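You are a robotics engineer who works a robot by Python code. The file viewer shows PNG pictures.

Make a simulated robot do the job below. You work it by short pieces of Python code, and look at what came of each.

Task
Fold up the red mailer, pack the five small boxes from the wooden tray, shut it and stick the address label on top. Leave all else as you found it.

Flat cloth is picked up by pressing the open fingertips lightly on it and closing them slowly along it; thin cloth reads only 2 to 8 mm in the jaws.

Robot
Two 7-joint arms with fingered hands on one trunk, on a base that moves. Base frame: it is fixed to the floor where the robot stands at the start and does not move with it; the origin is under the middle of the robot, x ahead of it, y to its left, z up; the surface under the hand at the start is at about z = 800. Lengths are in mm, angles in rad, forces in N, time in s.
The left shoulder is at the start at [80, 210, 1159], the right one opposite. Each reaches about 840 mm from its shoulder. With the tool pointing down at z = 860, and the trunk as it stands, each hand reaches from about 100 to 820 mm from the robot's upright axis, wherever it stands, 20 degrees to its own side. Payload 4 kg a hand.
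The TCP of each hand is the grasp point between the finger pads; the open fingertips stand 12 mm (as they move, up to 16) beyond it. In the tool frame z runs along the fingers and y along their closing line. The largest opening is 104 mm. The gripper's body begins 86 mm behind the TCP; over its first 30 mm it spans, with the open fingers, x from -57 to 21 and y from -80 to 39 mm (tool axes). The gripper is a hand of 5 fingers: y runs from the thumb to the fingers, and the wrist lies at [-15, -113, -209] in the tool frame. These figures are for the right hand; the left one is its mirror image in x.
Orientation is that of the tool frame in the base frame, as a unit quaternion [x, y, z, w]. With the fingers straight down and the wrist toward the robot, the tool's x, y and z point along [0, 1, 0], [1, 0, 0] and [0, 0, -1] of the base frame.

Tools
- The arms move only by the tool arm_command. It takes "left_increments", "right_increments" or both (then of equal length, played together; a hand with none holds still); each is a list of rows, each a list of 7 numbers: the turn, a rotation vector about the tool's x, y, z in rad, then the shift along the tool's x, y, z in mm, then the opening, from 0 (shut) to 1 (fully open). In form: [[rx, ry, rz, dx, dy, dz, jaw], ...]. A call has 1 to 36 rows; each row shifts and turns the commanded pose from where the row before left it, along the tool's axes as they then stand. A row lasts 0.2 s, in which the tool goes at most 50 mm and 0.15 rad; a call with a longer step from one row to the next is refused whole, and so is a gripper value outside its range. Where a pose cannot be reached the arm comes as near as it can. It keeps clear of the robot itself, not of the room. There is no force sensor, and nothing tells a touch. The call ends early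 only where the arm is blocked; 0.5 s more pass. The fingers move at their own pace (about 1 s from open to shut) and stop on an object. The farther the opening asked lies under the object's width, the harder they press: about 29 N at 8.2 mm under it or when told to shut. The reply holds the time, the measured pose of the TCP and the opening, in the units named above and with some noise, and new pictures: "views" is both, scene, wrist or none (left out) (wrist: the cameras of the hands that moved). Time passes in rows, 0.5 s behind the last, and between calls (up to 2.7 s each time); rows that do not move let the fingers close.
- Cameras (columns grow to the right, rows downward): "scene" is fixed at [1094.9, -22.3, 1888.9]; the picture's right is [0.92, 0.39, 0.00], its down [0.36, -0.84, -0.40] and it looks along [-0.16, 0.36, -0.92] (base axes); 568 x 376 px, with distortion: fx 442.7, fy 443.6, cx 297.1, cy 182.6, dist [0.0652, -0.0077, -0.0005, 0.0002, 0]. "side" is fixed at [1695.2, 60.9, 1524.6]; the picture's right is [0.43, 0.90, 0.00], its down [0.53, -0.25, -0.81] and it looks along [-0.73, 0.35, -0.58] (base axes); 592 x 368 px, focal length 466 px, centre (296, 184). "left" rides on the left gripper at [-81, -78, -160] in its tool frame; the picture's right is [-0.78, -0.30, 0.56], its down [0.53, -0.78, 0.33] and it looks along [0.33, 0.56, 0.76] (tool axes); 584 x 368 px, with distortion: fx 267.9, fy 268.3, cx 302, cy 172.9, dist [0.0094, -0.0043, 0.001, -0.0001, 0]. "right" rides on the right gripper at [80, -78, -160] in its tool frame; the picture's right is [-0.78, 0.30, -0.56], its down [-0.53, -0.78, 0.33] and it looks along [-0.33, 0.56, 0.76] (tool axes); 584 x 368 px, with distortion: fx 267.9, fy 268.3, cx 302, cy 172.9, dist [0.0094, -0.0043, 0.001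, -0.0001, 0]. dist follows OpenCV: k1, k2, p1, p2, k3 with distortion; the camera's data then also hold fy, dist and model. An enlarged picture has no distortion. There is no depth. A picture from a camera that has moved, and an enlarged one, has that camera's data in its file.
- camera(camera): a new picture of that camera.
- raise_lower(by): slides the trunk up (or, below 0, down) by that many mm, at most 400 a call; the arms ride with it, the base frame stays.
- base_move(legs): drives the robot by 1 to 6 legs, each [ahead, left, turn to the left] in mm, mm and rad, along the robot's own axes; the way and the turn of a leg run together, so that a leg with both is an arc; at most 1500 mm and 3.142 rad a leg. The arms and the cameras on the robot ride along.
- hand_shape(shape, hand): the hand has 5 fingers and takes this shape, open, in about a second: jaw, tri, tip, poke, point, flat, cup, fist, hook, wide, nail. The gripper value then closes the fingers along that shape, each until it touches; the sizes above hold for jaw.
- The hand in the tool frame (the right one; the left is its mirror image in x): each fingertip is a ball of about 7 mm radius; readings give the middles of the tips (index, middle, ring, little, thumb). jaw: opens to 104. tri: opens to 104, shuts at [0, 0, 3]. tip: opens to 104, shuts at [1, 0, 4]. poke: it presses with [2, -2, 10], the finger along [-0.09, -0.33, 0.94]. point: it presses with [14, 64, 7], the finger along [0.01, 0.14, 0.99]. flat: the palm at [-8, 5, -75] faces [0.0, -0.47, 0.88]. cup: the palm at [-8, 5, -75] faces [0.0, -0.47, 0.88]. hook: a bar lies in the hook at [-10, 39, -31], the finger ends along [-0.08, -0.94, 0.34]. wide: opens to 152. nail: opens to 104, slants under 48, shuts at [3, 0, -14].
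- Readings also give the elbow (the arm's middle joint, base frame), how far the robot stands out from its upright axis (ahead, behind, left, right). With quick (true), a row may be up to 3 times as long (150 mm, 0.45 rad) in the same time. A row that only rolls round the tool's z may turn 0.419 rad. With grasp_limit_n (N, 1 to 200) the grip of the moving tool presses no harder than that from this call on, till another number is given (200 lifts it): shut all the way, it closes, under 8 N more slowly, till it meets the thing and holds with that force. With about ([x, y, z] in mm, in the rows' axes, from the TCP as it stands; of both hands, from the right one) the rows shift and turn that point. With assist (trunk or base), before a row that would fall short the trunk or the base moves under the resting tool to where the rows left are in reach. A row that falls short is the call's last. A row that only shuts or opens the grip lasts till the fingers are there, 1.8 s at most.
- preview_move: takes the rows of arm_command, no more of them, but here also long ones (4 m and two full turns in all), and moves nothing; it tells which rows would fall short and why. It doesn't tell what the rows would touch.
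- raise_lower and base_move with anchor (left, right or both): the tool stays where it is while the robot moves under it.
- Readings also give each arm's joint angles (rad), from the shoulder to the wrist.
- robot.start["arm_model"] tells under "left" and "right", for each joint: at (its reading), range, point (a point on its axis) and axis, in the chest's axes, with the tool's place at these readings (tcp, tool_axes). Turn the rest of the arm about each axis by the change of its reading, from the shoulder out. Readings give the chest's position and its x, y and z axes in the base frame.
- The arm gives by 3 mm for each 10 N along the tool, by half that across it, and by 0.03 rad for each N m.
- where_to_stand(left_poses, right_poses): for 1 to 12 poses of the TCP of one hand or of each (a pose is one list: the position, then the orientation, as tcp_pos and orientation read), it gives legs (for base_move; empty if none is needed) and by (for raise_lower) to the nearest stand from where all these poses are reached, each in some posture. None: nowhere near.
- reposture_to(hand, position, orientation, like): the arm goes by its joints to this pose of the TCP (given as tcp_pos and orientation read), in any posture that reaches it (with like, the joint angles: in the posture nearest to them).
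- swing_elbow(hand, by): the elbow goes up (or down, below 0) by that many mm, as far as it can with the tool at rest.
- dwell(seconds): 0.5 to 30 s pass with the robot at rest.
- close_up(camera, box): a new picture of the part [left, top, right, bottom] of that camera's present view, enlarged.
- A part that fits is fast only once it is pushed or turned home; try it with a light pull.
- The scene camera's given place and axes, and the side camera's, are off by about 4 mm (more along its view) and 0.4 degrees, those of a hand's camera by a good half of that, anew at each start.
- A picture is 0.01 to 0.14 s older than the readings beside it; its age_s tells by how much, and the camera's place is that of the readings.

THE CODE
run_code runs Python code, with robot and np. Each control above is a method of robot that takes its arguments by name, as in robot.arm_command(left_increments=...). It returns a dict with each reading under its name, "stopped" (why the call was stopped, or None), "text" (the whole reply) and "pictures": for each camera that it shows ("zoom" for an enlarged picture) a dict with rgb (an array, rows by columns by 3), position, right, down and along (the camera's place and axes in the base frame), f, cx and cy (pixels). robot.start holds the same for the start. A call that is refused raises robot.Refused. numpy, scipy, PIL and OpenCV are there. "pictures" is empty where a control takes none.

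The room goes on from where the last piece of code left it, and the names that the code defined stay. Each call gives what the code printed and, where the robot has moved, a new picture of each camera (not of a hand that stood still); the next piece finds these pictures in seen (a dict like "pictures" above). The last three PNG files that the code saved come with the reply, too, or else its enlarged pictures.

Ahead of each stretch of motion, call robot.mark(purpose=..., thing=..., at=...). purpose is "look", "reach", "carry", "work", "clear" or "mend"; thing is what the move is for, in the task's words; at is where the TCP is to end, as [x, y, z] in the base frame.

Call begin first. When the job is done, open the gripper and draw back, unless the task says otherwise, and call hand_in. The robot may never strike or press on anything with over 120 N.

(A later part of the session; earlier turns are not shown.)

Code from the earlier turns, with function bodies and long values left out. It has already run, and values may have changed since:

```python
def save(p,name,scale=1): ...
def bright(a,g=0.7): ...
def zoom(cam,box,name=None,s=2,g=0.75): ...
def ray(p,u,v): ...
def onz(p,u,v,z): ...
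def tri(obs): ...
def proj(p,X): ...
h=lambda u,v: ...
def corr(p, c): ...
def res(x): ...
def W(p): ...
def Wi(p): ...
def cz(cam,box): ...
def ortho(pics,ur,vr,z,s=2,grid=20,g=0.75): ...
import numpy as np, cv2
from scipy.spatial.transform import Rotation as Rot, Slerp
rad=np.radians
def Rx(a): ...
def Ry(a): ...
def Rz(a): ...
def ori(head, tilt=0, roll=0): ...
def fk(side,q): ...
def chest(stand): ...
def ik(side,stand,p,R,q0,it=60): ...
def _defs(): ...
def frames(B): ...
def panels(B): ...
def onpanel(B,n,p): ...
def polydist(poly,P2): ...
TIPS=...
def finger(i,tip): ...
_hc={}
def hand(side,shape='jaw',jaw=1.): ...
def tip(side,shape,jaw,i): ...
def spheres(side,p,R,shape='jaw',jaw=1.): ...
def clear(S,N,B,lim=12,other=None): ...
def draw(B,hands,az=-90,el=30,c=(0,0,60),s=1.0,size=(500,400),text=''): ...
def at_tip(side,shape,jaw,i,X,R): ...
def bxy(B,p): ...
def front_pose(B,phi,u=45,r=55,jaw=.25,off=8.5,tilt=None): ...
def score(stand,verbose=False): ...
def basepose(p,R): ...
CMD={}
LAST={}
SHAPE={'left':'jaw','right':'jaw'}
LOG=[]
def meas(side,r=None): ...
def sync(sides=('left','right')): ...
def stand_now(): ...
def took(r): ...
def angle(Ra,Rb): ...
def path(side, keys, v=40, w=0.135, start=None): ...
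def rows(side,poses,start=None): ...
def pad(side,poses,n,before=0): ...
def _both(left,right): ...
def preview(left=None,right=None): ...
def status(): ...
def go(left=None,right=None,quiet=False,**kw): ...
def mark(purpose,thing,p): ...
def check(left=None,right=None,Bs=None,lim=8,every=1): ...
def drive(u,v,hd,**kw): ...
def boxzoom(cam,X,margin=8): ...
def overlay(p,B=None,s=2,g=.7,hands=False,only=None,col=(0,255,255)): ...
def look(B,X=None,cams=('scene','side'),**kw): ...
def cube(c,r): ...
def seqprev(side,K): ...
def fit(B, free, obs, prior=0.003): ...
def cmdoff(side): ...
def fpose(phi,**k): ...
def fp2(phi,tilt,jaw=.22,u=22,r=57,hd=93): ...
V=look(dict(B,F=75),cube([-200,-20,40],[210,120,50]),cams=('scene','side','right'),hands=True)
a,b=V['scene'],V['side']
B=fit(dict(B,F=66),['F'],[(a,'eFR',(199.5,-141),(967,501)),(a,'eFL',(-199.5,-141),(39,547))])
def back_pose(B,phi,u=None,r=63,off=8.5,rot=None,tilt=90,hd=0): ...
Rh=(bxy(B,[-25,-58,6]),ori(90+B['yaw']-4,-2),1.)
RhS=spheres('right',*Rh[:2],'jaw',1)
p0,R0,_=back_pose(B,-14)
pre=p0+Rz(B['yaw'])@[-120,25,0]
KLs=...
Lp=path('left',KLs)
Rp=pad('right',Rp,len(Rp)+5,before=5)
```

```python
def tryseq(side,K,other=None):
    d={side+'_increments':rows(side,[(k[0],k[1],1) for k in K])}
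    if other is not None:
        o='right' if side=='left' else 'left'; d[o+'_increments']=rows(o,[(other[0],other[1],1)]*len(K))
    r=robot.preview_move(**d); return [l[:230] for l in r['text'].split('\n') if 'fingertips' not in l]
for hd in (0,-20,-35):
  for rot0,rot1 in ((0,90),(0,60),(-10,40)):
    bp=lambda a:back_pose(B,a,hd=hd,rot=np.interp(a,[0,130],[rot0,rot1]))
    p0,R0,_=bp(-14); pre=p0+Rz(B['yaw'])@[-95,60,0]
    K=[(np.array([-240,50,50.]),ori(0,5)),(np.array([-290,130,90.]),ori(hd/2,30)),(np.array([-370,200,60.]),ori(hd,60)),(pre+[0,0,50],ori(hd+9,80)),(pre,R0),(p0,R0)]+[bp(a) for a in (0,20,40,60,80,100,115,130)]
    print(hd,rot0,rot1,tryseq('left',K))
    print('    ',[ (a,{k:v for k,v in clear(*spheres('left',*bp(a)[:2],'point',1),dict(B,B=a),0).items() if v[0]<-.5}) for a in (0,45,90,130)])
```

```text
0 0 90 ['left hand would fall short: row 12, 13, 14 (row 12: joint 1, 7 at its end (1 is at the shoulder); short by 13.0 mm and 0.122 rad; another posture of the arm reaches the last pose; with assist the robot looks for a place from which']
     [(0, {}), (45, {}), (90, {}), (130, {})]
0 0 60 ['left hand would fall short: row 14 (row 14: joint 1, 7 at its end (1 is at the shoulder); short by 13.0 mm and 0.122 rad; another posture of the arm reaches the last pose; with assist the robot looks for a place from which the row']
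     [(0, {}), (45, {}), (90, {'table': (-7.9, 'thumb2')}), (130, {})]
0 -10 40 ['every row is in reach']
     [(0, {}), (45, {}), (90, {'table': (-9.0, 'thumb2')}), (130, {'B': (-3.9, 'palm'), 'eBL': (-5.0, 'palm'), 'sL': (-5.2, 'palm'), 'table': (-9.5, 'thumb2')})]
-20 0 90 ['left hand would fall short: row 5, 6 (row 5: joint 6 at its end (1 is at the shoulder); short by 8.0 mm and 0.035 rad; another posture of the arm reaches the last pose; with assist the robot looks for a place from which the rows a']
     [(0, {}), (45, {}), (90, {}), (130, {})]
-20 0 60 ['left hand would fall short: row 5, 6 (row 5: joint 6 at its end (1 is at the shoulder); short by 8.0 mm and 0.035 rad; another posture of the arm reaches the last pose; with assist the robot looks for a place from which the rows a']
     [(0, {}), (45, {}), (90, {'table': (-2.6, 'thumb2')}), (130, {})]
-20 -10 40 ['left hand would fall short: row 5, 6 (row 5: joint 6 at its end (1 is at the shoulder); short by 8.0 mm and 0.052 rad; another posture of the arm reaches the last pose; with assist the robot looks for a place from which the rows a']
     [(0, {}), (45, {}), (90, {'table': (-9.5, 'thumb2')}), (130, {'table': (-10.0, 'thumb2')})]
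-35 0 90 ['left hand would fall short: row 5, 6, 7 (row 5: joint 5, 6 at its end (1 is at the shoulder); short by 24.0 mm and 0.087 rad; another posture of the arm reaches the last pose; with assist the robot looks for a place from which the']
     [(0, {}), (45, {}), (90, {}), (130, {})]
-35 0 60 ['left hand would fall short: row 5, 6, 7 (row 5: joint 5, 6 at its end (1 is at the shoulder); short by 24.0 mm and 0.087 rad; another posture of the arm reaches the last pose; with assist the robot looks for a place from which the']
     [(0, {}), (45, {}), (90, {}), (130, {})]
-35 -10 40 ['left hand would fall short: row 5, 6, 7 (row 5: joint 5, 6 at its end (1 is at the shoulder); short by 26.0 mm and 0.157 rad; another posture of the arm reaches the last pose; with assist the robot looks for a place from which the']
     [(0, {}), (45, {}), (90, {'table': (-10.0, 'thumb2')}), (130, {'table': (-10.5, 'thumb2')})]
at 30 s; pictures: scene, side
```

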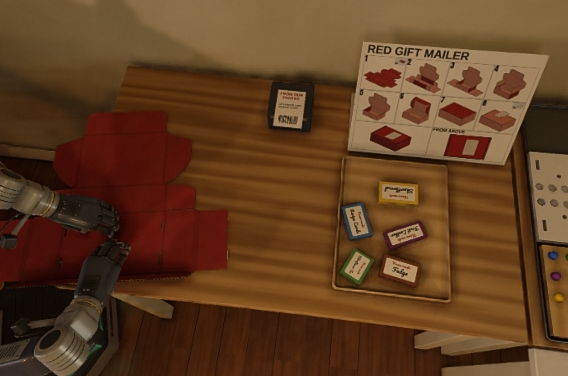

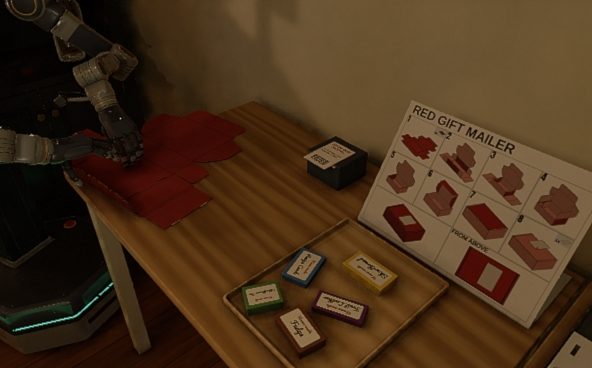

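```python
def bp(a,**k): return back_pose(B,a,hd=np.interp(a,[10,90],[-9,-28]),rot=np.interp(a,[0,130],[0,88]),**k)
p0,R0,_=bp(-14); pre=p0+Rz(B['yaw'])@[-95,50,0]
KLs=[(np.array([-238,48,45.]),ori(0,4),.5,20),(np.array([-290,130,90.]),ori(-5,30),.5),(np.array([-370,195,70.]),ori(-6,58),.5),(pre+[-5,0,60],ori(-2,78),.5),(pre,R0,.5)]
Lp=path('left',KLs)
Rh=(bxy(B,[-25,-62,6]),ori(90+B['yaw']-4,-2),1.)
Rp=path('right',[(bxy(B,[-10,-66,48]),ori(94,6),1,20),(Rh[0]+[0,0,14],Rh[1],1,15)]); Rp=pad('right',Rp,len(Rp)+5,before=5)
check(Lp,Rp,dict(B,F=67),lim=3); preview(Lp,Rp)
print(tryseq('left',Lp+[(p0,R0)]+[bp(a) for a in range(0,131,10)]),len(Lp),pre,p0)
print([ (a,clear(*spheres('left',*bp(a)[:2],'point',1),dict(B,B=max(a,0)),8)) for a in (-14,0,30,45,60,90,130)])
```

```text
8 right [-199.5  -49.3   33. ] {'F': (2.4, 'thumb2')}
9 right [-203.3  -48.9   20. ] {'F': (-2.2, 'thumb1')}
10 right [-203.3  -48.9   20. ] {'F': (-2.2, 'thumb1')}
11 right [-203.3  -48.9   20. ] {'F': (-2.2, 'thumb1')}
12 right [-203.3  -48.9   20. ] {'F': (-2.2, 'thumb1')}
13 right [-203.3  -48.9   20. ] {'F': (-2.2, 'thumb1')}
14 rows: left hand would fall short: row 11, 12, 13, 14 (row 11: joint 1, 3 at its end (1 is at the shoulder); short by 36.0 mm and 0.105 rad; another posture of the arm reaches the last pose; with assist the robot looks for a place from which the rows are in reach)
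['every row is in reach'] 14 [-418.2  186.9  -85. ] [-316.6  152.2  -85. ]
[(-14, {}), (0, {'B': (-0.0, 'indextip'), 'lid': (6.8, 'index3'), 'eBL': (0.9, 'index2')}), (30, {'B': (0.0, 'indextip'), 'lid': (6.6, 'index3'), 'eBL': (1.6, 'index2')}), (45, {'B': (0.0, 'indextip'), 'lid': (5.3, 'index2'), 'eBL': (4.5, 'index2'), 'wL': (7.1, 'index2')}), (60, {'B': (0.0, 'indextip'), 'lid': (5.5, 'index2')}), (90, {'B': (-0.0, 'indextip'), 'lid': (6.6, 'index2')}), (130, {'B': (-0.0, 'indextip'), 'lid': (7.6, 'index3')})]
at 30 s; pictures: scene, side
```

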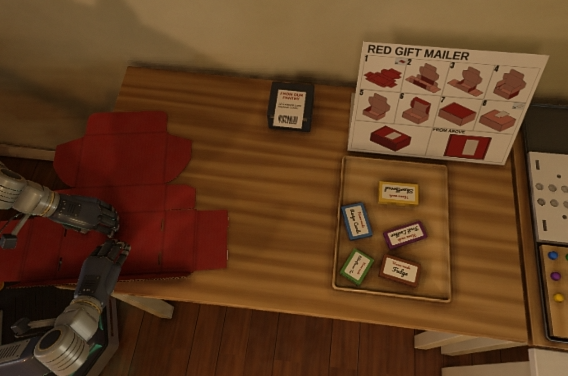

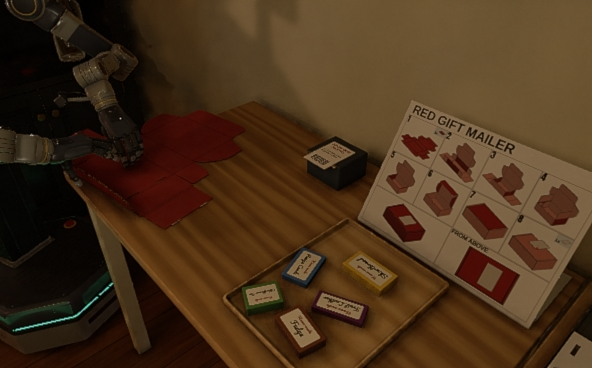

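```python
mark('reach','back wall of the red mailer',Lp[-1][0])
r=go(Lp,None)
r=took(robot.hand_shape(shape='point',hand='left')); SHAPE['left']='point'; CMD['left']=(CMD['left'][0],CMD['left'][1],1.); print(LAST['left_fingertips'],LAST['left_width']); status(); cmdoff('left')
V=look(B,cube([-330,120,0],[150,130,90]),cams=('scene','side','left'),hands=True)
```

```text
left at [-418.2  189.1  -85.4] off [ 0.   2.3 -0.4] rot 0.004 w 52.1 q [1.38, 0.13, -0.63, 0.36, 2.32, -2.01, -2.64] elbow [-679.    60.    59.5]
right at [-148.   -53.3   64.4] off [-0.2  0.9  1.7] rot 0.003 w 89.6 q [0.0, 0.55, 0.09, 1.39, 0.95, -1.58, -1.16] elbow [-391.1 -304.9   91.4]
clock 34.6 stand [-667.1 -187.    20.1   -0.6]
[[-14.1, 65.1, -0.8], [10.5, -7.8, -55.3], [24.3, -10.7, -58.4], [37.5, -11.1, -60.9], [-16.6, 39.4, -24.5]] 0.1
left at [-418.3  189.2  -85.4] off [-0.1  2.4 -0.4] rot 0.008 w 0.1 q [1.38, 0.13, -0.63, 0.36, 2.32, -2.01, -2.64] elbow [-679.    60.    59.5]
right at [-148.1  -53.3   64.4] off [-0.2  0.8  1.7] rot 0.003 w 89.6 q [0.0, 0.55, 0.09, 1.39, 0.95, -1.58, -1.16] elbow [-391.1 -304.9   91.4]
clock 36.2 stand [-667.1 -186.9   20.1   -0.6]
left preview-CMD [ 0.9  0.4 -2.2] preview-measured [ 0.9 -2.2 -1.7]
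at 36 s; pictures: scene, left, side, a.png, b.png, c.png
```

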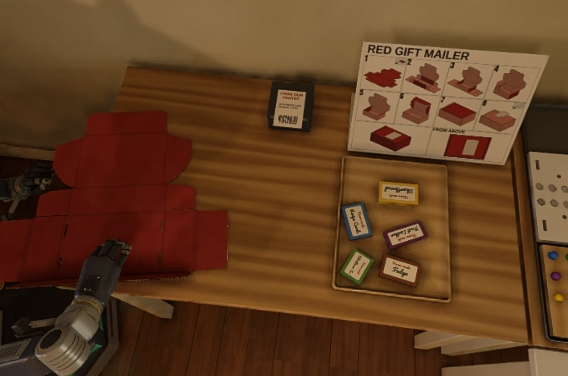

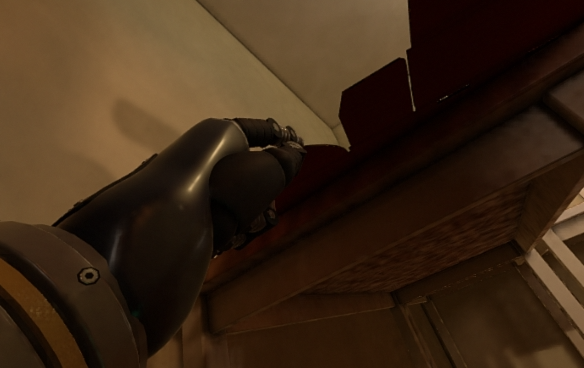

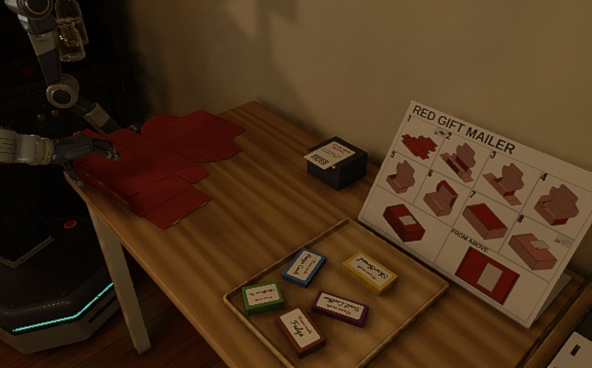

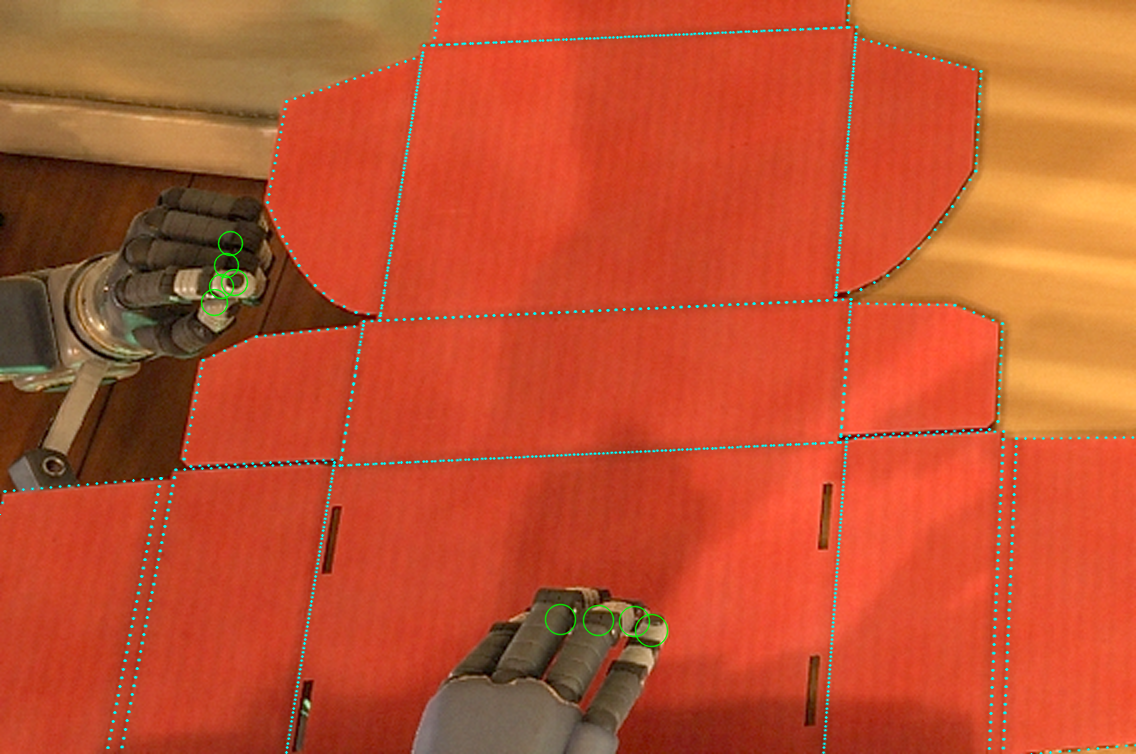

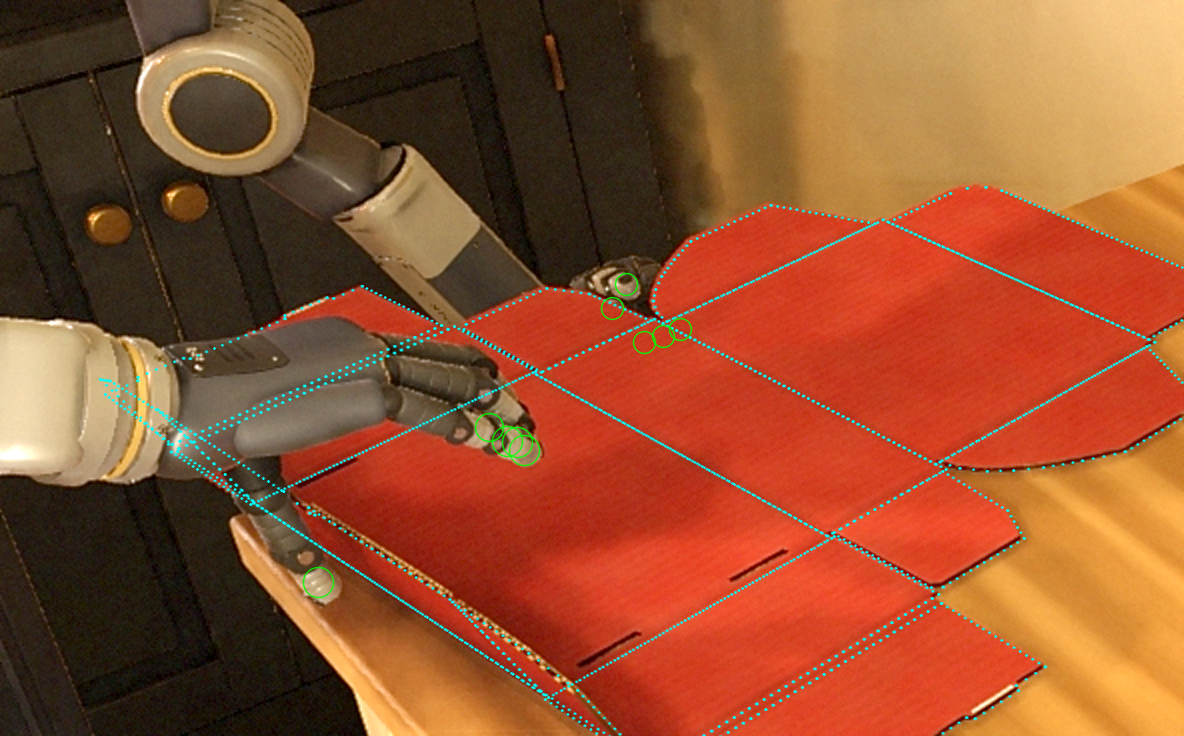

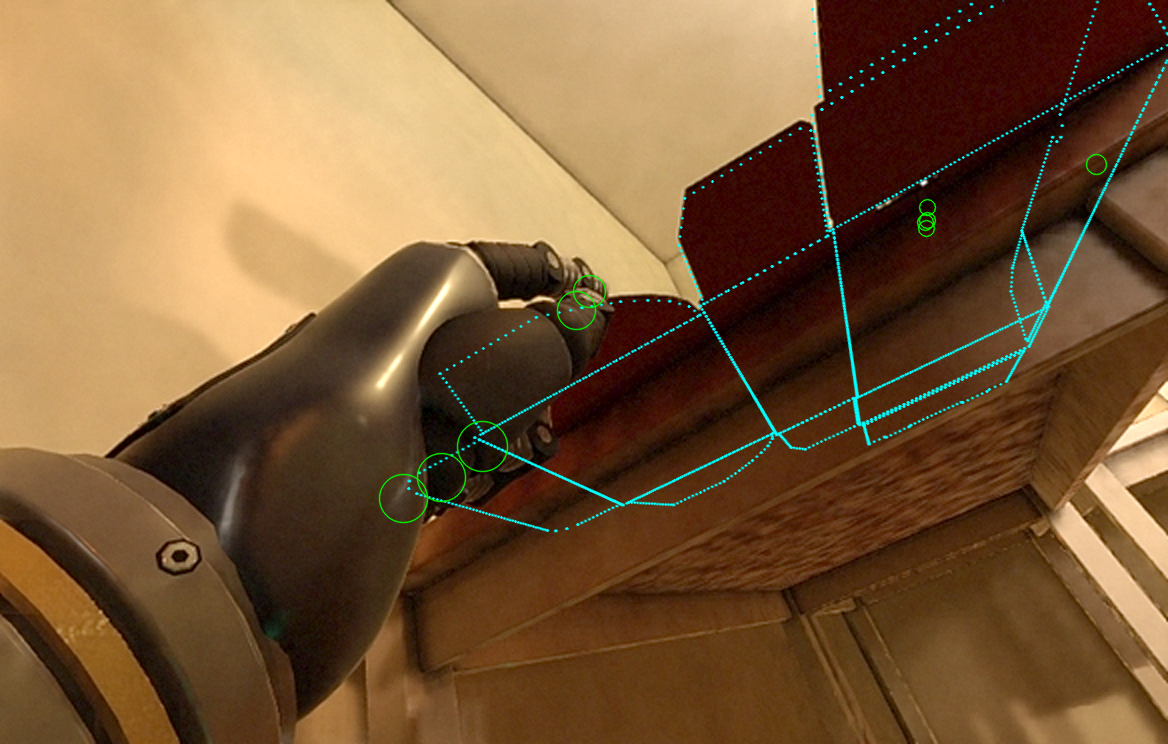

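```python
TIPS['point']=(np.array([[14.1,65.1,-.8],[-10.5,-7.8,-55.3],[-24.3,-10.7,-58.4],[-37.5,-11.1,-60.9],[16.6,39.4,-24.5]]),)*2; _hc.clear()
def bp(a,**k): return back_pose(B,a,hd=np.interp(a,[10,90],[-9,-28]),rot=np.interp(a,[0,130],[0,88]),off=9,**k)
print([ (a,clear(*spheres('left',*bp(a)[:2],'point',1),dict(B,B=max(a,0)),7)) for a in (-14,0,30,45,60,90,130)])
Rh=(bxy(B,[-25,-62,5.5]),ori(90+B['yaw']-4,-2),1.)
Rp=path('right',[(bxy(B,[-12,-66,46]),ori(94,4),1,20),(Rh[0]+[0,0,14],Rh[1],1,15),Rh+(6,)])
preview(None,Rp)
mark('reach','floor of the red mailer',Rh[0])
r=go(None,Rp); print(LAST['right_fingertips'])
Lp=path('left',[(bp(-14)[0]+[-20,6,0],bp(-14)[1],1,30),bp(-11)+(15,)]+[bp(a)+(11,) for a in (0,15,30,45,60,75)])
preview(Lp,None)
V=look(B,cube([-230,0,30],[200,130,50]),cams=('scene','side'),hands=True)
```

```text
[(-14, {}), (0, {'B': (0.5, 'indextip'), 'eBL': (1.8, 'index2')}), (30, {'B': (0.5, 'indextip'), 'eBL': (2.5, 'index2')}), (45, {'B': (0.5, 'indextip'), 'lid': (6.1, 'index2'), 'eBL': (5.3, 'index2')}), (60, {'B': (0.5, 'indextip'), 'lid': (6.4, 'index2')}), (90, {'B': (0.5, 'indextip')}), (130, {'B': (0.5, 'indextip')})]
7 rows: every row is in reach
left at [-416.9  187.7  -85.7] off [ 1.2  0.8 -0.7] rot 0.005 w 0.1 q [1.37, 0.13, -0.63, 0.36, 2.32, -2.0, -2.64] elbow [-679.    60.    59.5]
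right at [-203.   -49.2   14.9] off [ 0.2 -0.3  9.4] rot 0.021 w 97.8 q [-0.1, 0.5, -0.11, 1.48, 0.6, -1.64, -0.96] elbow [-405.3 -300.    81.9]
clock 38.1 stand [-667.1 -187.1   20.1    0.1]
[[6.4, 58.0, 3.2], [-10.9, 61.1, 2.9], [-27.7, 60.3, 0.0], [-43.0, 57.2, -18.8], [-0.1, -60.4, 1.2]]
17 rows: every row is in reach
at 40 s; pictures: scene, right, left, side, a.png, b.png
```

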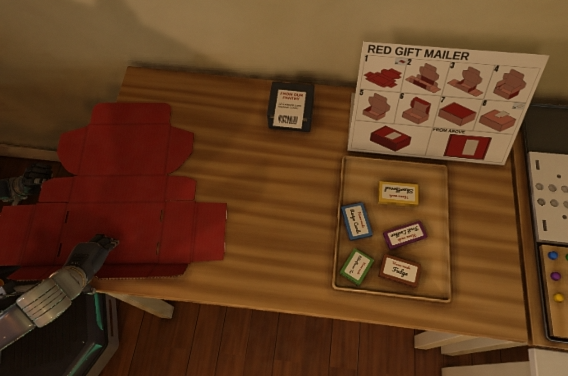

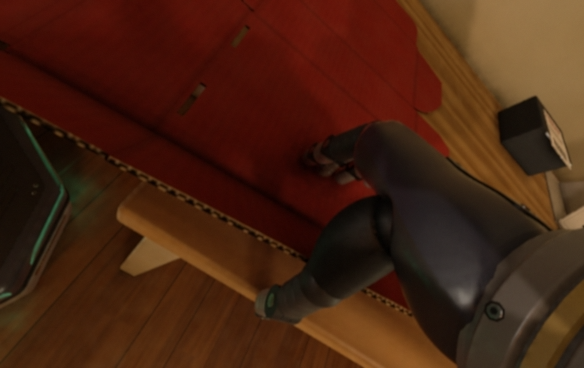

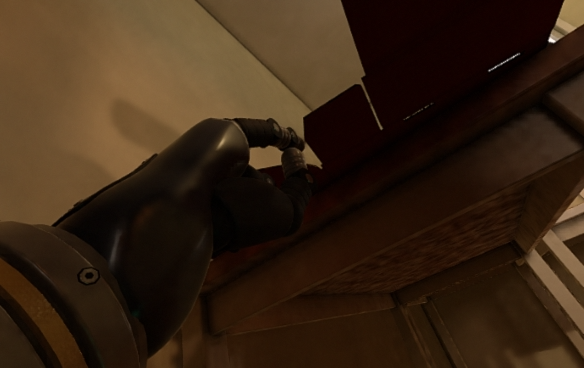

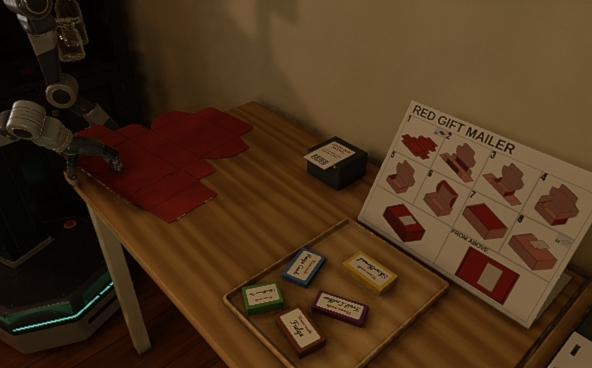

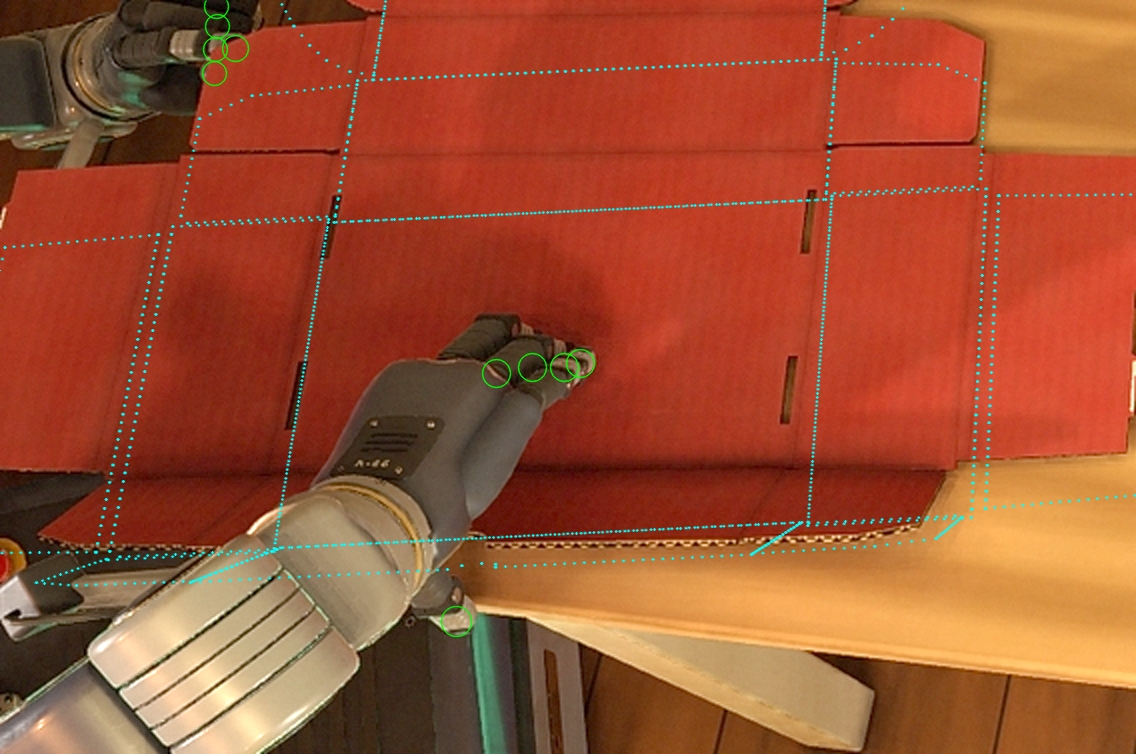

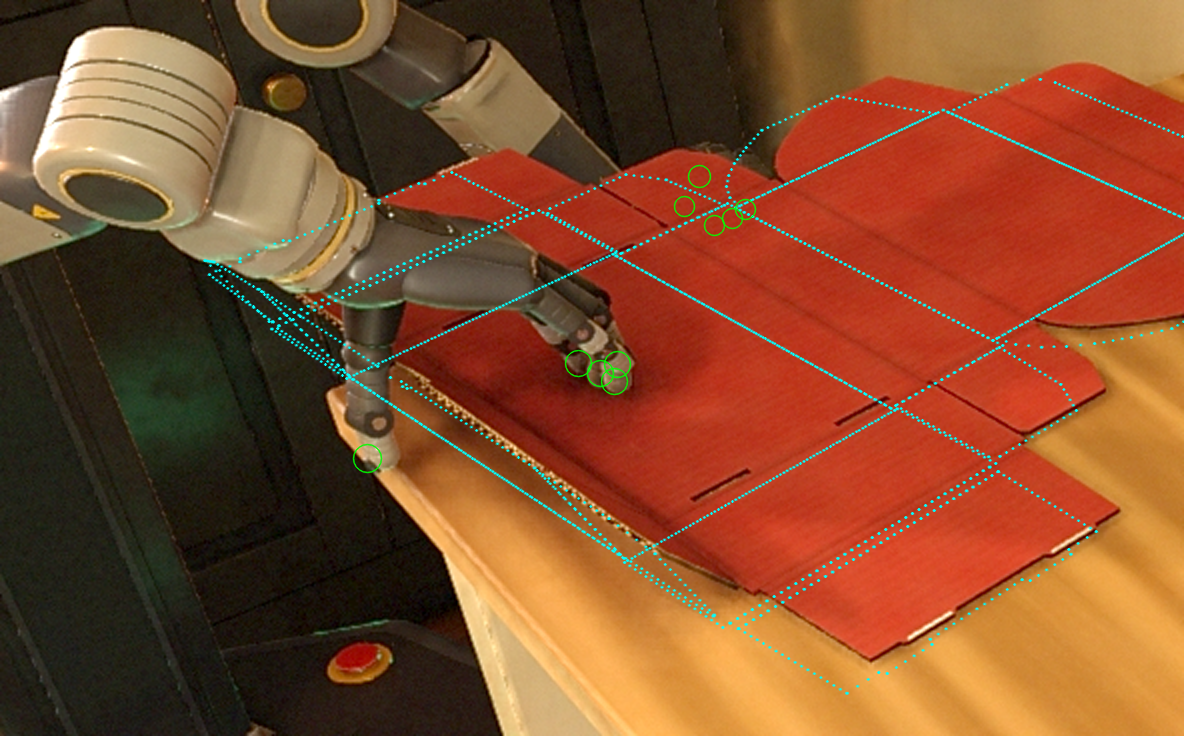

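```python
a,b=V['scene'],V['side']
B=fit(dict(B,F=55),['u','v','yaw','F'],[(a,'base',(122.3,83,1.5),(827,145)),(a,'base',(-122.3,83,1.5),(339,152)),(a,'eBR',(199.5,141,1.5),(985,41)),(a,'base',(119,60,1.5),(812,190)),(a,'base',(119,-60,1.5),(785,423)),(a,'base',(-119,-60,1.5),(290,429)),
(a,'eFR',(199.5,-141),(921,525)),(a,'eFL',(-199.5,-141),(39,539)),(b,'iR',(284,76,1.5),(1118,509)),(b,'iR',(284,-76,1.5),(871,657))])
p,R=meas('right'); print('wall edge in tool frame',(onpanel(B,'F',(-25,-158,0))-p)@R)
print('fingers rel',(p+np.array(LAST['right_fingertips'])@R.T-[B['u'],B['v'],0])@Rz(B['yaw']))
print(onpanel(B,'B',(-122.3,144,0)),onpanel(B,'B',(-108,144,0)))
Lp=path('left',[(bp(-14)[0]+[-20,0,0],bp(-14)[1],1,30),bp(-11)+(15,)]+[bp(a)+(11,) for a in (0,15,30,45,60,75)])
print(tryseq('left',Lp+[bp(a) for a in range(80,131,10)]),len(Lp))
print([ (a,clear(*spheres('left',*bp(a)[:2],'point',1),dict(B,B=max(a,0)),7)) for a in (-14,0,30,45,60,90,130)])
check(Lp[:5],None,B,lim=6)
```

```text
{'u': -197.9, 'v': 45.8, 'yaw': 6.8, 'F': 49.6} res mm [1.7 0.4 0.7 0.5 0.3 0.4 0.8 0.7 2.3 1.2]
wall edge in tool frame [  7.1 -38.3 -44.4]
fingers rel [[ -20.9  -35.6   10.7]
 [  -3.5  -33.    11.1]
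 [  13.2  -34.3   14.2]
 [  28.2  -37.5   33.2]
 [ -18.1 -154.1   14.7]]
[-336.5  174.2    1.5] [-322.3  175.9    1.5]
['every row is in reach'] 17
[(-14, {}), (0, {'B': (0.5, 'indextip'), 'eBL': (1.8, 'index2')}), (30, {'B': (0.5, 'indextip'), 'eBL': (2.5, 'index2')}), (45, {'B': (0.5, 'indextip'), 'lid': (6.1, 'index2'), 'eBL': (5.3, 'index2')}), (60, {'B': (0.5, 'indextip'), 'lid': (6.4, 'index2')}), (90, {'B': (0.5, 'indextip')}), (130, {'B': (0.5, 'indextip')})]
4 left [-320.9  189.3  -76.2] {'B': (4.1, 'indextip'), 'eBL': (5.4, 'index2')}
at 42 s; pictures: scene, side
```

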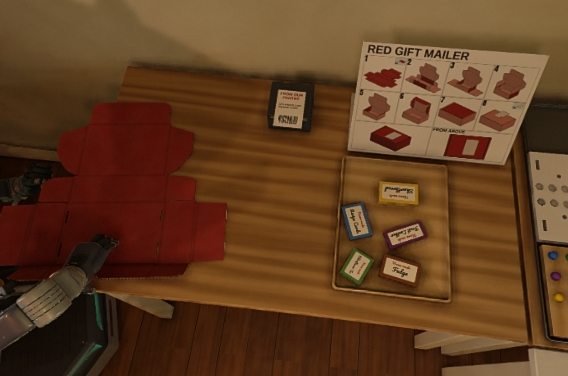

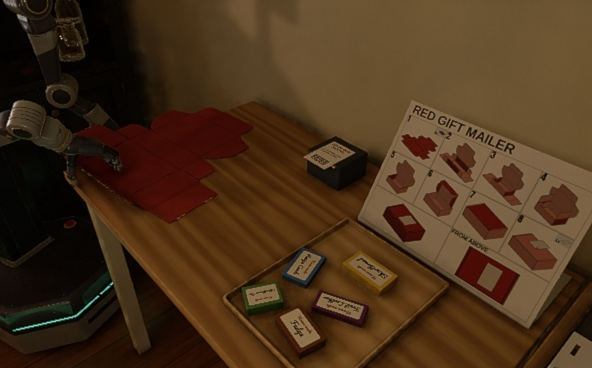

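```python
def bp(a,**k): return back_pose(B,a,u=np.interp(a,[35,95],[-101,-42]),hd=np.interp(a,[10,90],[-9,-28]),rot=np.interp(a,[0,130],[0,88]),off=9,**k)
Lp=path('left',[(bp(-14)[0]+[-25,0,0],bp(-14)[1],1,30),bp(-11)+(15,)]+[bp(a)+(11,) for a in (0,15,30,45,60,75)])
print([ (a,clear(*spheres('left',*bp(a)[:2],'point',1),dict(B,B=max(a,0)),9)) for a in (-14,0,30,45,60,90,130)])
mark('work','back wall of the red mailer',Lp[-1][0])
r=go(Lp,None); print(LAST['left_fingertips'],LAST['right_fingertips'])
V=look(dict(B,B=75),cams=('scene','side'),hands=True)
```

```text
[(-14, {}), (0, {'B': (0.5, 'indextip'), 'lid': (6.8, 'index2'), 'eBL': (2.4, 'index2'), 'wL': (8.7, 'index2')}), (30, {'B': (0.5, 'indextip'), 'lid': (6.6, 'index2'), 'eBL': (3.2, 'index2'), 'wL': (8.4, 'index2')}), (45, {'B': (0.5, 'indextip'), 'lid': (6.1, 'index2'), 'eBL': (7.4, 'index2'), 'wL': (9.0, 'index2')}), (60, {'B': (0.5, 'indextip'), 'lid': (6.4, 'index2')}), (90, {'B': (0.5, 'indextip'), 'lid': (7.2, 'index3')}), (130, {'B': (0.5, 'indextip'), 'lid': (8.1, 'indextip')})]
left at [-273.   205.3   25.4] off [-0.8  2.6 -3.1] rot 0.005 w 96.0 q [0.91, 0.25, -0.35, 1.16, 1.78, -1.58, -2.54] elbow [-653.7   93.    62.9]
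right at [-202.9  -46.5   18.3] off [ 0.4  2.4 12.8] rot 0.051 w 97.2 q [-0.1, 0.49, -0.1, 1.5, 0.63, -1.63, -0.97] elbow [-408.5 -306.5   85.5]
clock 46.0 stand [-667.1 -186.9   20.1   -0.2]
[[-14.1, 62.4, -0.7], [9.5, -6.6, -56.5], [25.0, -9.8, -62.0], [36.7, -9.6, -66.8], [-18.2, 30.9, -27.4]] [[6.4, 58.0, 3.2], [-11.2, 57.9, 5.4], [-27.7, 60.3, 0.0], [-43.0, 57.2, -18.8], [-0.1, -60.4, 1.2]]
at 47 s; pictures: scene, right, left, side, a.png, b.png
```

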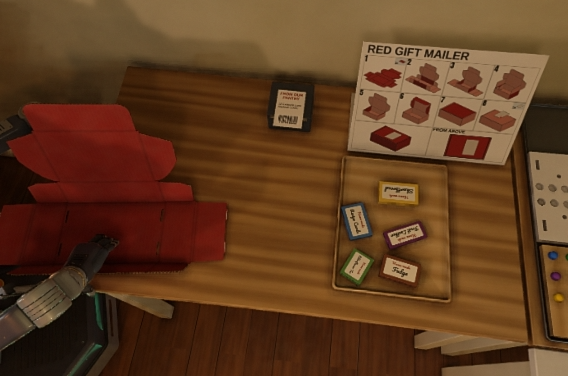

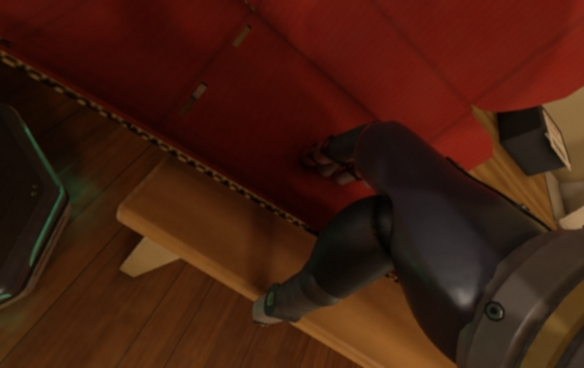

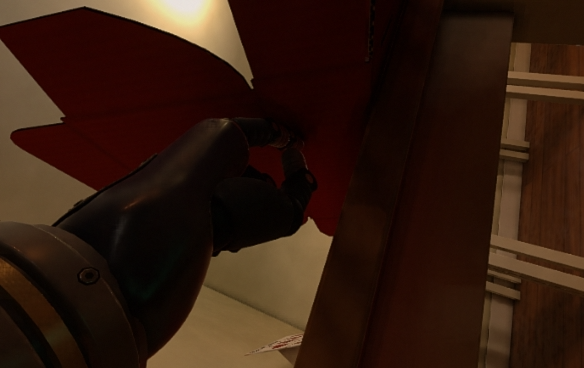

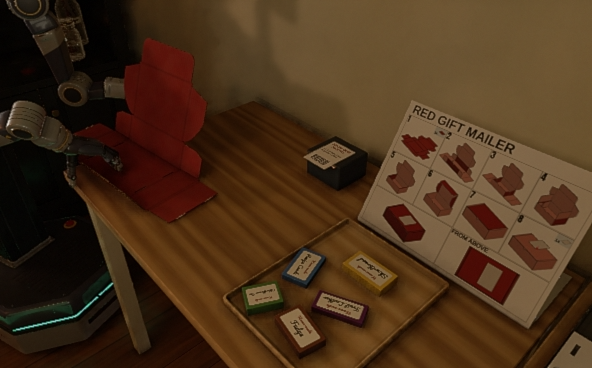

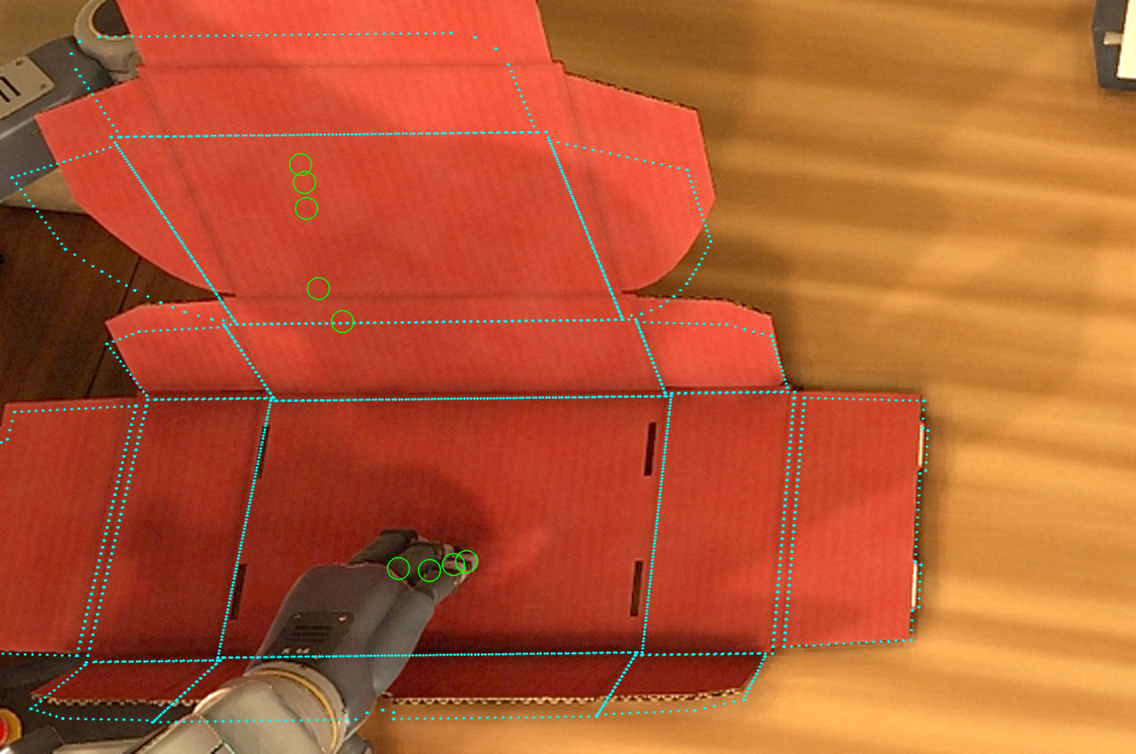

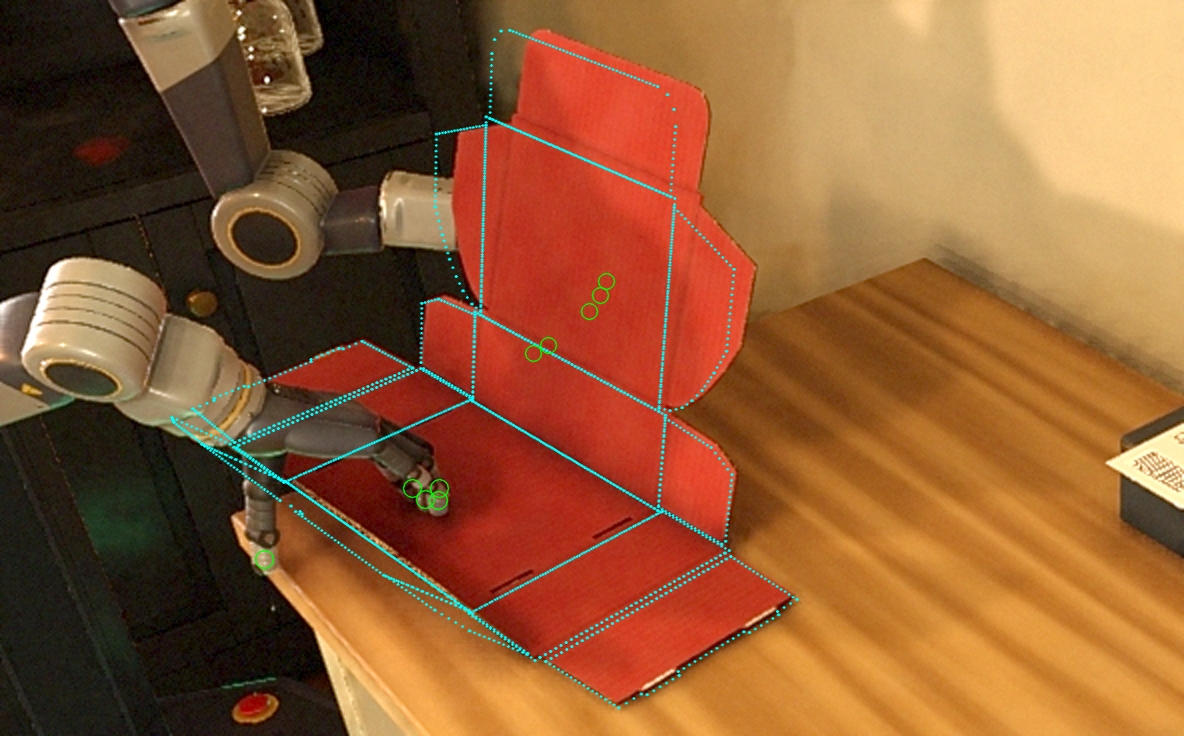

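```python
Lp=path('left',[bp(a)+(10,) for a in (90,105,120,135)])
RhS=spheres('right',*meas('right'),'jaw',1)
for a_ in(120,130,135,140): print(a_,clear(*RhS,dict(B,B=a_),25).get('lid'),clear(*spheres('left',*bp(a_)[:2],'point',1),dict(B,B=a_),9))
preview(Lp,None)
mark('work','back wall of the red mailer',Lp[-1][0])
r=go(Lp,None); print(LAST['left_fingertips'],LAST['right_fingertips'])
V=look(dict(B,B=128),cams=('scene','side'),hands=True)
```

```text
120 None {'B': (0.5, 'indextip'), 'lid': (8.0, 'index3')}
130 None {'B': (0.5, 'indextip'), 'lid': (8.1, 'indextip')}
135 (16.9, 'palm') {'B': (0.5, 'indextip'), 'lid': (8.1, 'indextip')}
140 (1.5, 'palm') {'B': (0.5, 'indextip'), 'lid': (8.1, 'indextip')}
8 rows: every row is in reach
left at [-247.3  151.2   62.6] off [-2.   1.7  0.4] rot 0.009 w 96.0 q [0.82, 0.17, -0.49, 1.72, 1.22, -1.4, -2.41] elbow [-660.2   75.9   59. ]
right at [-203.7  -47.4   14.5] off [-0.4  1.4  9. ] rot 0.034 w 97.1 q [-0.1, 0.5, -0.1, 1.49, 0.61, -1.63, -0.96] elbow [-407.8 -303.4   85.7]
clock 51.5 stand [-667.1 -186.9   20.1   -0.6]
[[-13.7, 62.5, -0.2], [9.5, -6.6, -56.5], [25.0, -9.8, -62.0], [36.7, -9.6, -66.8], [-18.2, 30.9, -27.4]] [[6.4, 58.0, 3.2], [-10.3, 59.4, 3.2], [-27.7, 60.3, 0.0], [-43.0, 57.2, -18.8], [-1.1, -58.9, 0.4]]
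at 53 s; pictures: scene, left, side, a.png, b.png
```

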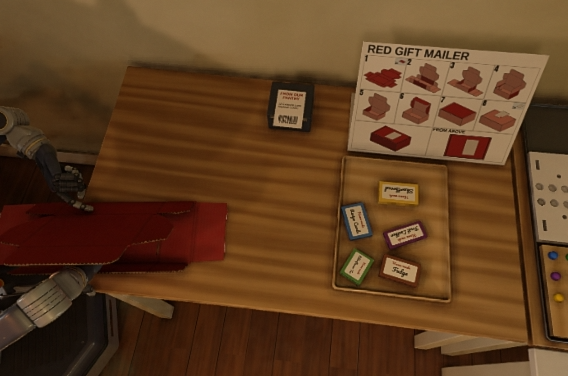

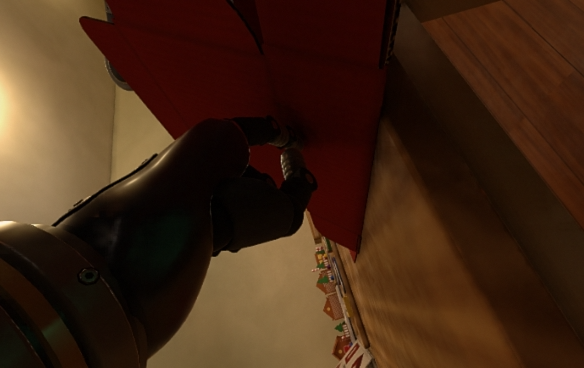

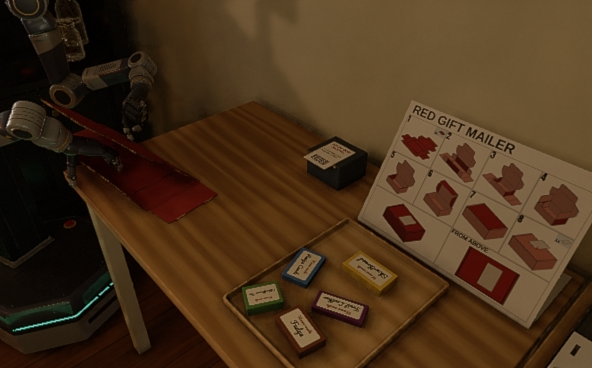

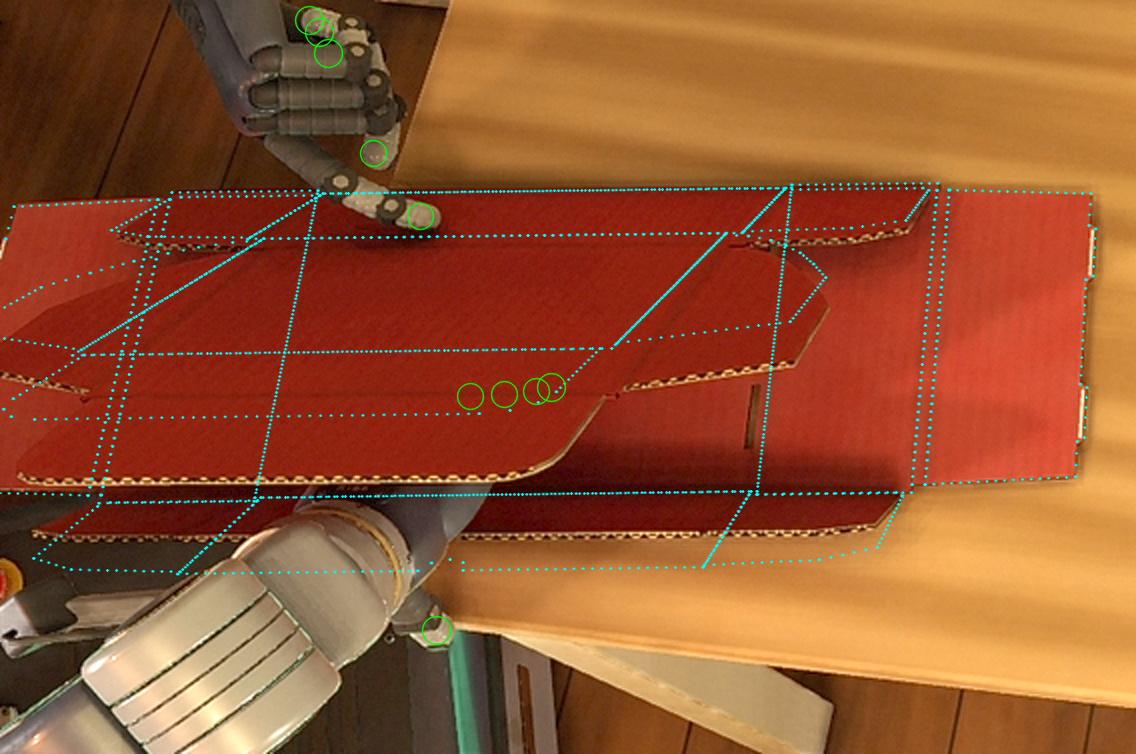

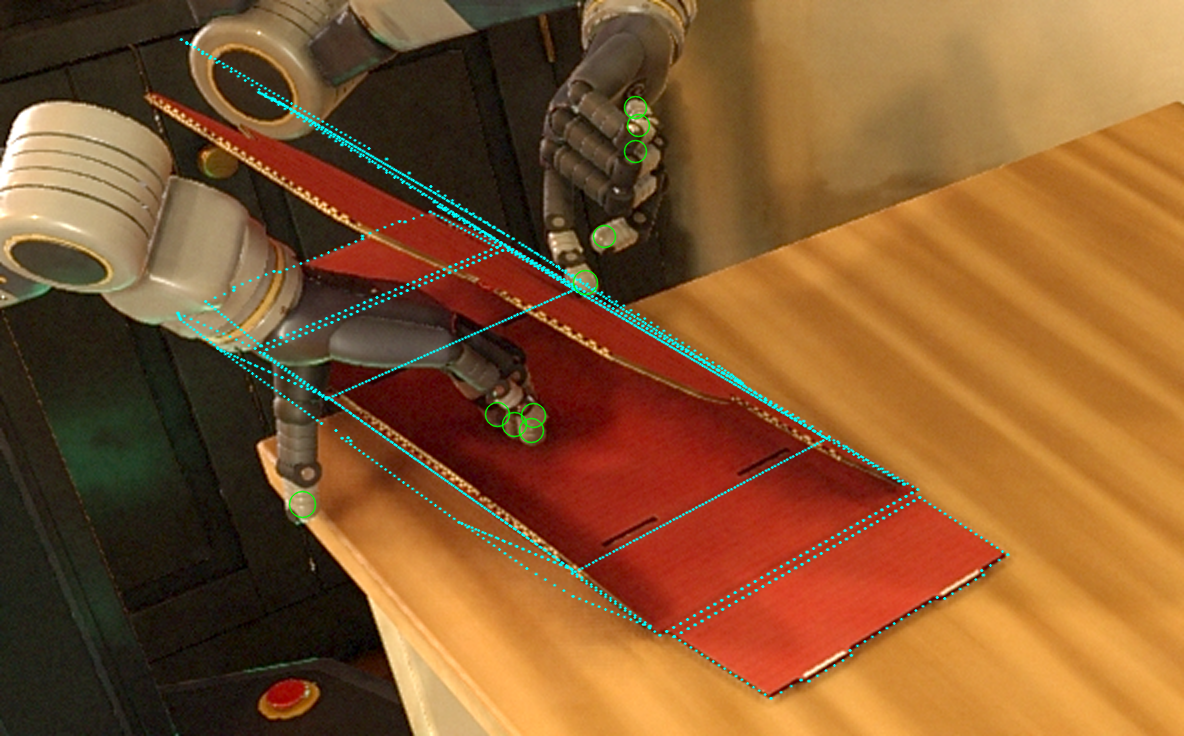

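```python
a,b=V['scene'],V['side']
Bq=fit(dict(B,B=134,F=62),['u','v','yaw','F','B','lid','tuck'],[(a,'base',(119,-26.5,1.5),(755,386)),(a,'base',(119,-60,1.5),(749,448)),(a,'iR',(284,76,1.5),(1091,194)),(a,'iR',(284,-76,1.5),(1076,477)),(a,'iL',(-284,76,1.5),(15,207)),
(a,'eFR',(199.5,-141),(877,525)),(a,'eFL',(-199.5,-141),(33,534)),(a,'eBR',(199.5,141),(908,231)),(a,'eBL',(-199.5,141),(118,236)),(a,'wR',(182,287),(795,362)),(a,'lid',(114.5,317.3),(618,396)),(a,'lid',(-114.5,317.3),(81,400)),(a,'tuck',(87.5,388),(500,479)),(b,'iR',(284,76,1.5),(1005,552)),(b,'iR',(284,-76,1.5),(768,695))])
B=dict(Bq)
pr,Rr=meas('right')
for tl in(0,6,10,14):
    tp=pr+Rr@tip('right','jaw',1,1); R=Rot.from_rotvec(Rz(B['yaw'])@[1,0,0]*rad(tl)).as_matrix()@Rr; p=at_tip('right','jaw',1,1,tp,R); S=spheres('right',p,R,'jaw',1)
    out=[]
    for Bb in(145,155,165):
        for l in range(5,-60,-1):
            c=clear(*S,dict(B,B=Bb,lid=l,tuck=0),0)
            if not any(k in c for k in('lid','tuck','wL','wR')): break
        out.append((Bb,l,c.get('B')))
    print(tl,out,clear(*S,dict(B,B=90),3))
```

```text
{'u': -197.0, 'v': 45.5, 'yaw': 6.7, 'F': 60.9, 'B': 132.4, 'lid': 1.2, 'tuck': 0.2} res mm [1.1 0.8 0.4 0.3 1.3 0.2 0.8 0.6 1.9 0.3 0.5 1.  4.1 1.4 1.2]
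0 [(145, -11, None), (155, -25, None), (165, -41, None)] {'base': (0.5, 'middletip')}
6 [(145, -5, None), (155, -19, None), (165, -36, None)] {'base': (0.5, 'middletip'), 'table': (1.8, 'thumbtip')}
10 [(145, -1, None), (155, -16, None), (165, -33, None)] {'base': (0.5, 'middletip'), 'table': (0.8, 'thumbtip')}
14 [(145, 3, None), (155, -13, None), (165, -31, None)] {'base': (0.5, 'middletip'), 'table': (-0.8, 'thumbtip')}
at 53 s; pictures: none, as the robot has not moved
```

```python
Lp=path('left',[bp(146.5)+(7,)])
mark('work','back wall of the red mailer',Lp[-1][0])
r=go(Lp,None); print(LAST['left_fingertips'],LAST['right_fingertips'])
r=took(robot.dwell(seconds=8))
V=look(dict(B,B=143,lid=-6),cams=('scene','side'),hands=True)
```

```text
left at [-246.2  143.3   55.1] off [-3.1  3.3  1.5] rot 0.018 w 96.0 q [0.81, 0.16, -0.49, 1.71, 1.23, -1.39, -2.43] elbow [-663.    67.7   60.6]
right at [-204.1  -47.    15. ] off [-0.8  1.9  9.5] rot 0.037 w 97.2 q [-0.1, 0.5, -0.1, 1.49, 0.61, -1.63, -0.96] elbow [-407.8 -303.4   85.7]
clock 54.1 stand [-667.2 -186.8   20.1    0.6]
[[-10.5, 59.3, 0.8], [9.5, -6.6, -56.5], [25.0, -9.8, -62.0], [36.7, -9.6, -66.8], [-18.2, 30.9, -27.4]] [[6.4, 58.0, 3.2], [-10.7, 58.0, 4.0], [-27.7, 60.3, 0.0], [-43.0, 57.2, -18.8], [-1.1, -58.9, 0.4]]
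at 64 s; pictures: scene, left, side, a.png, b.png
```

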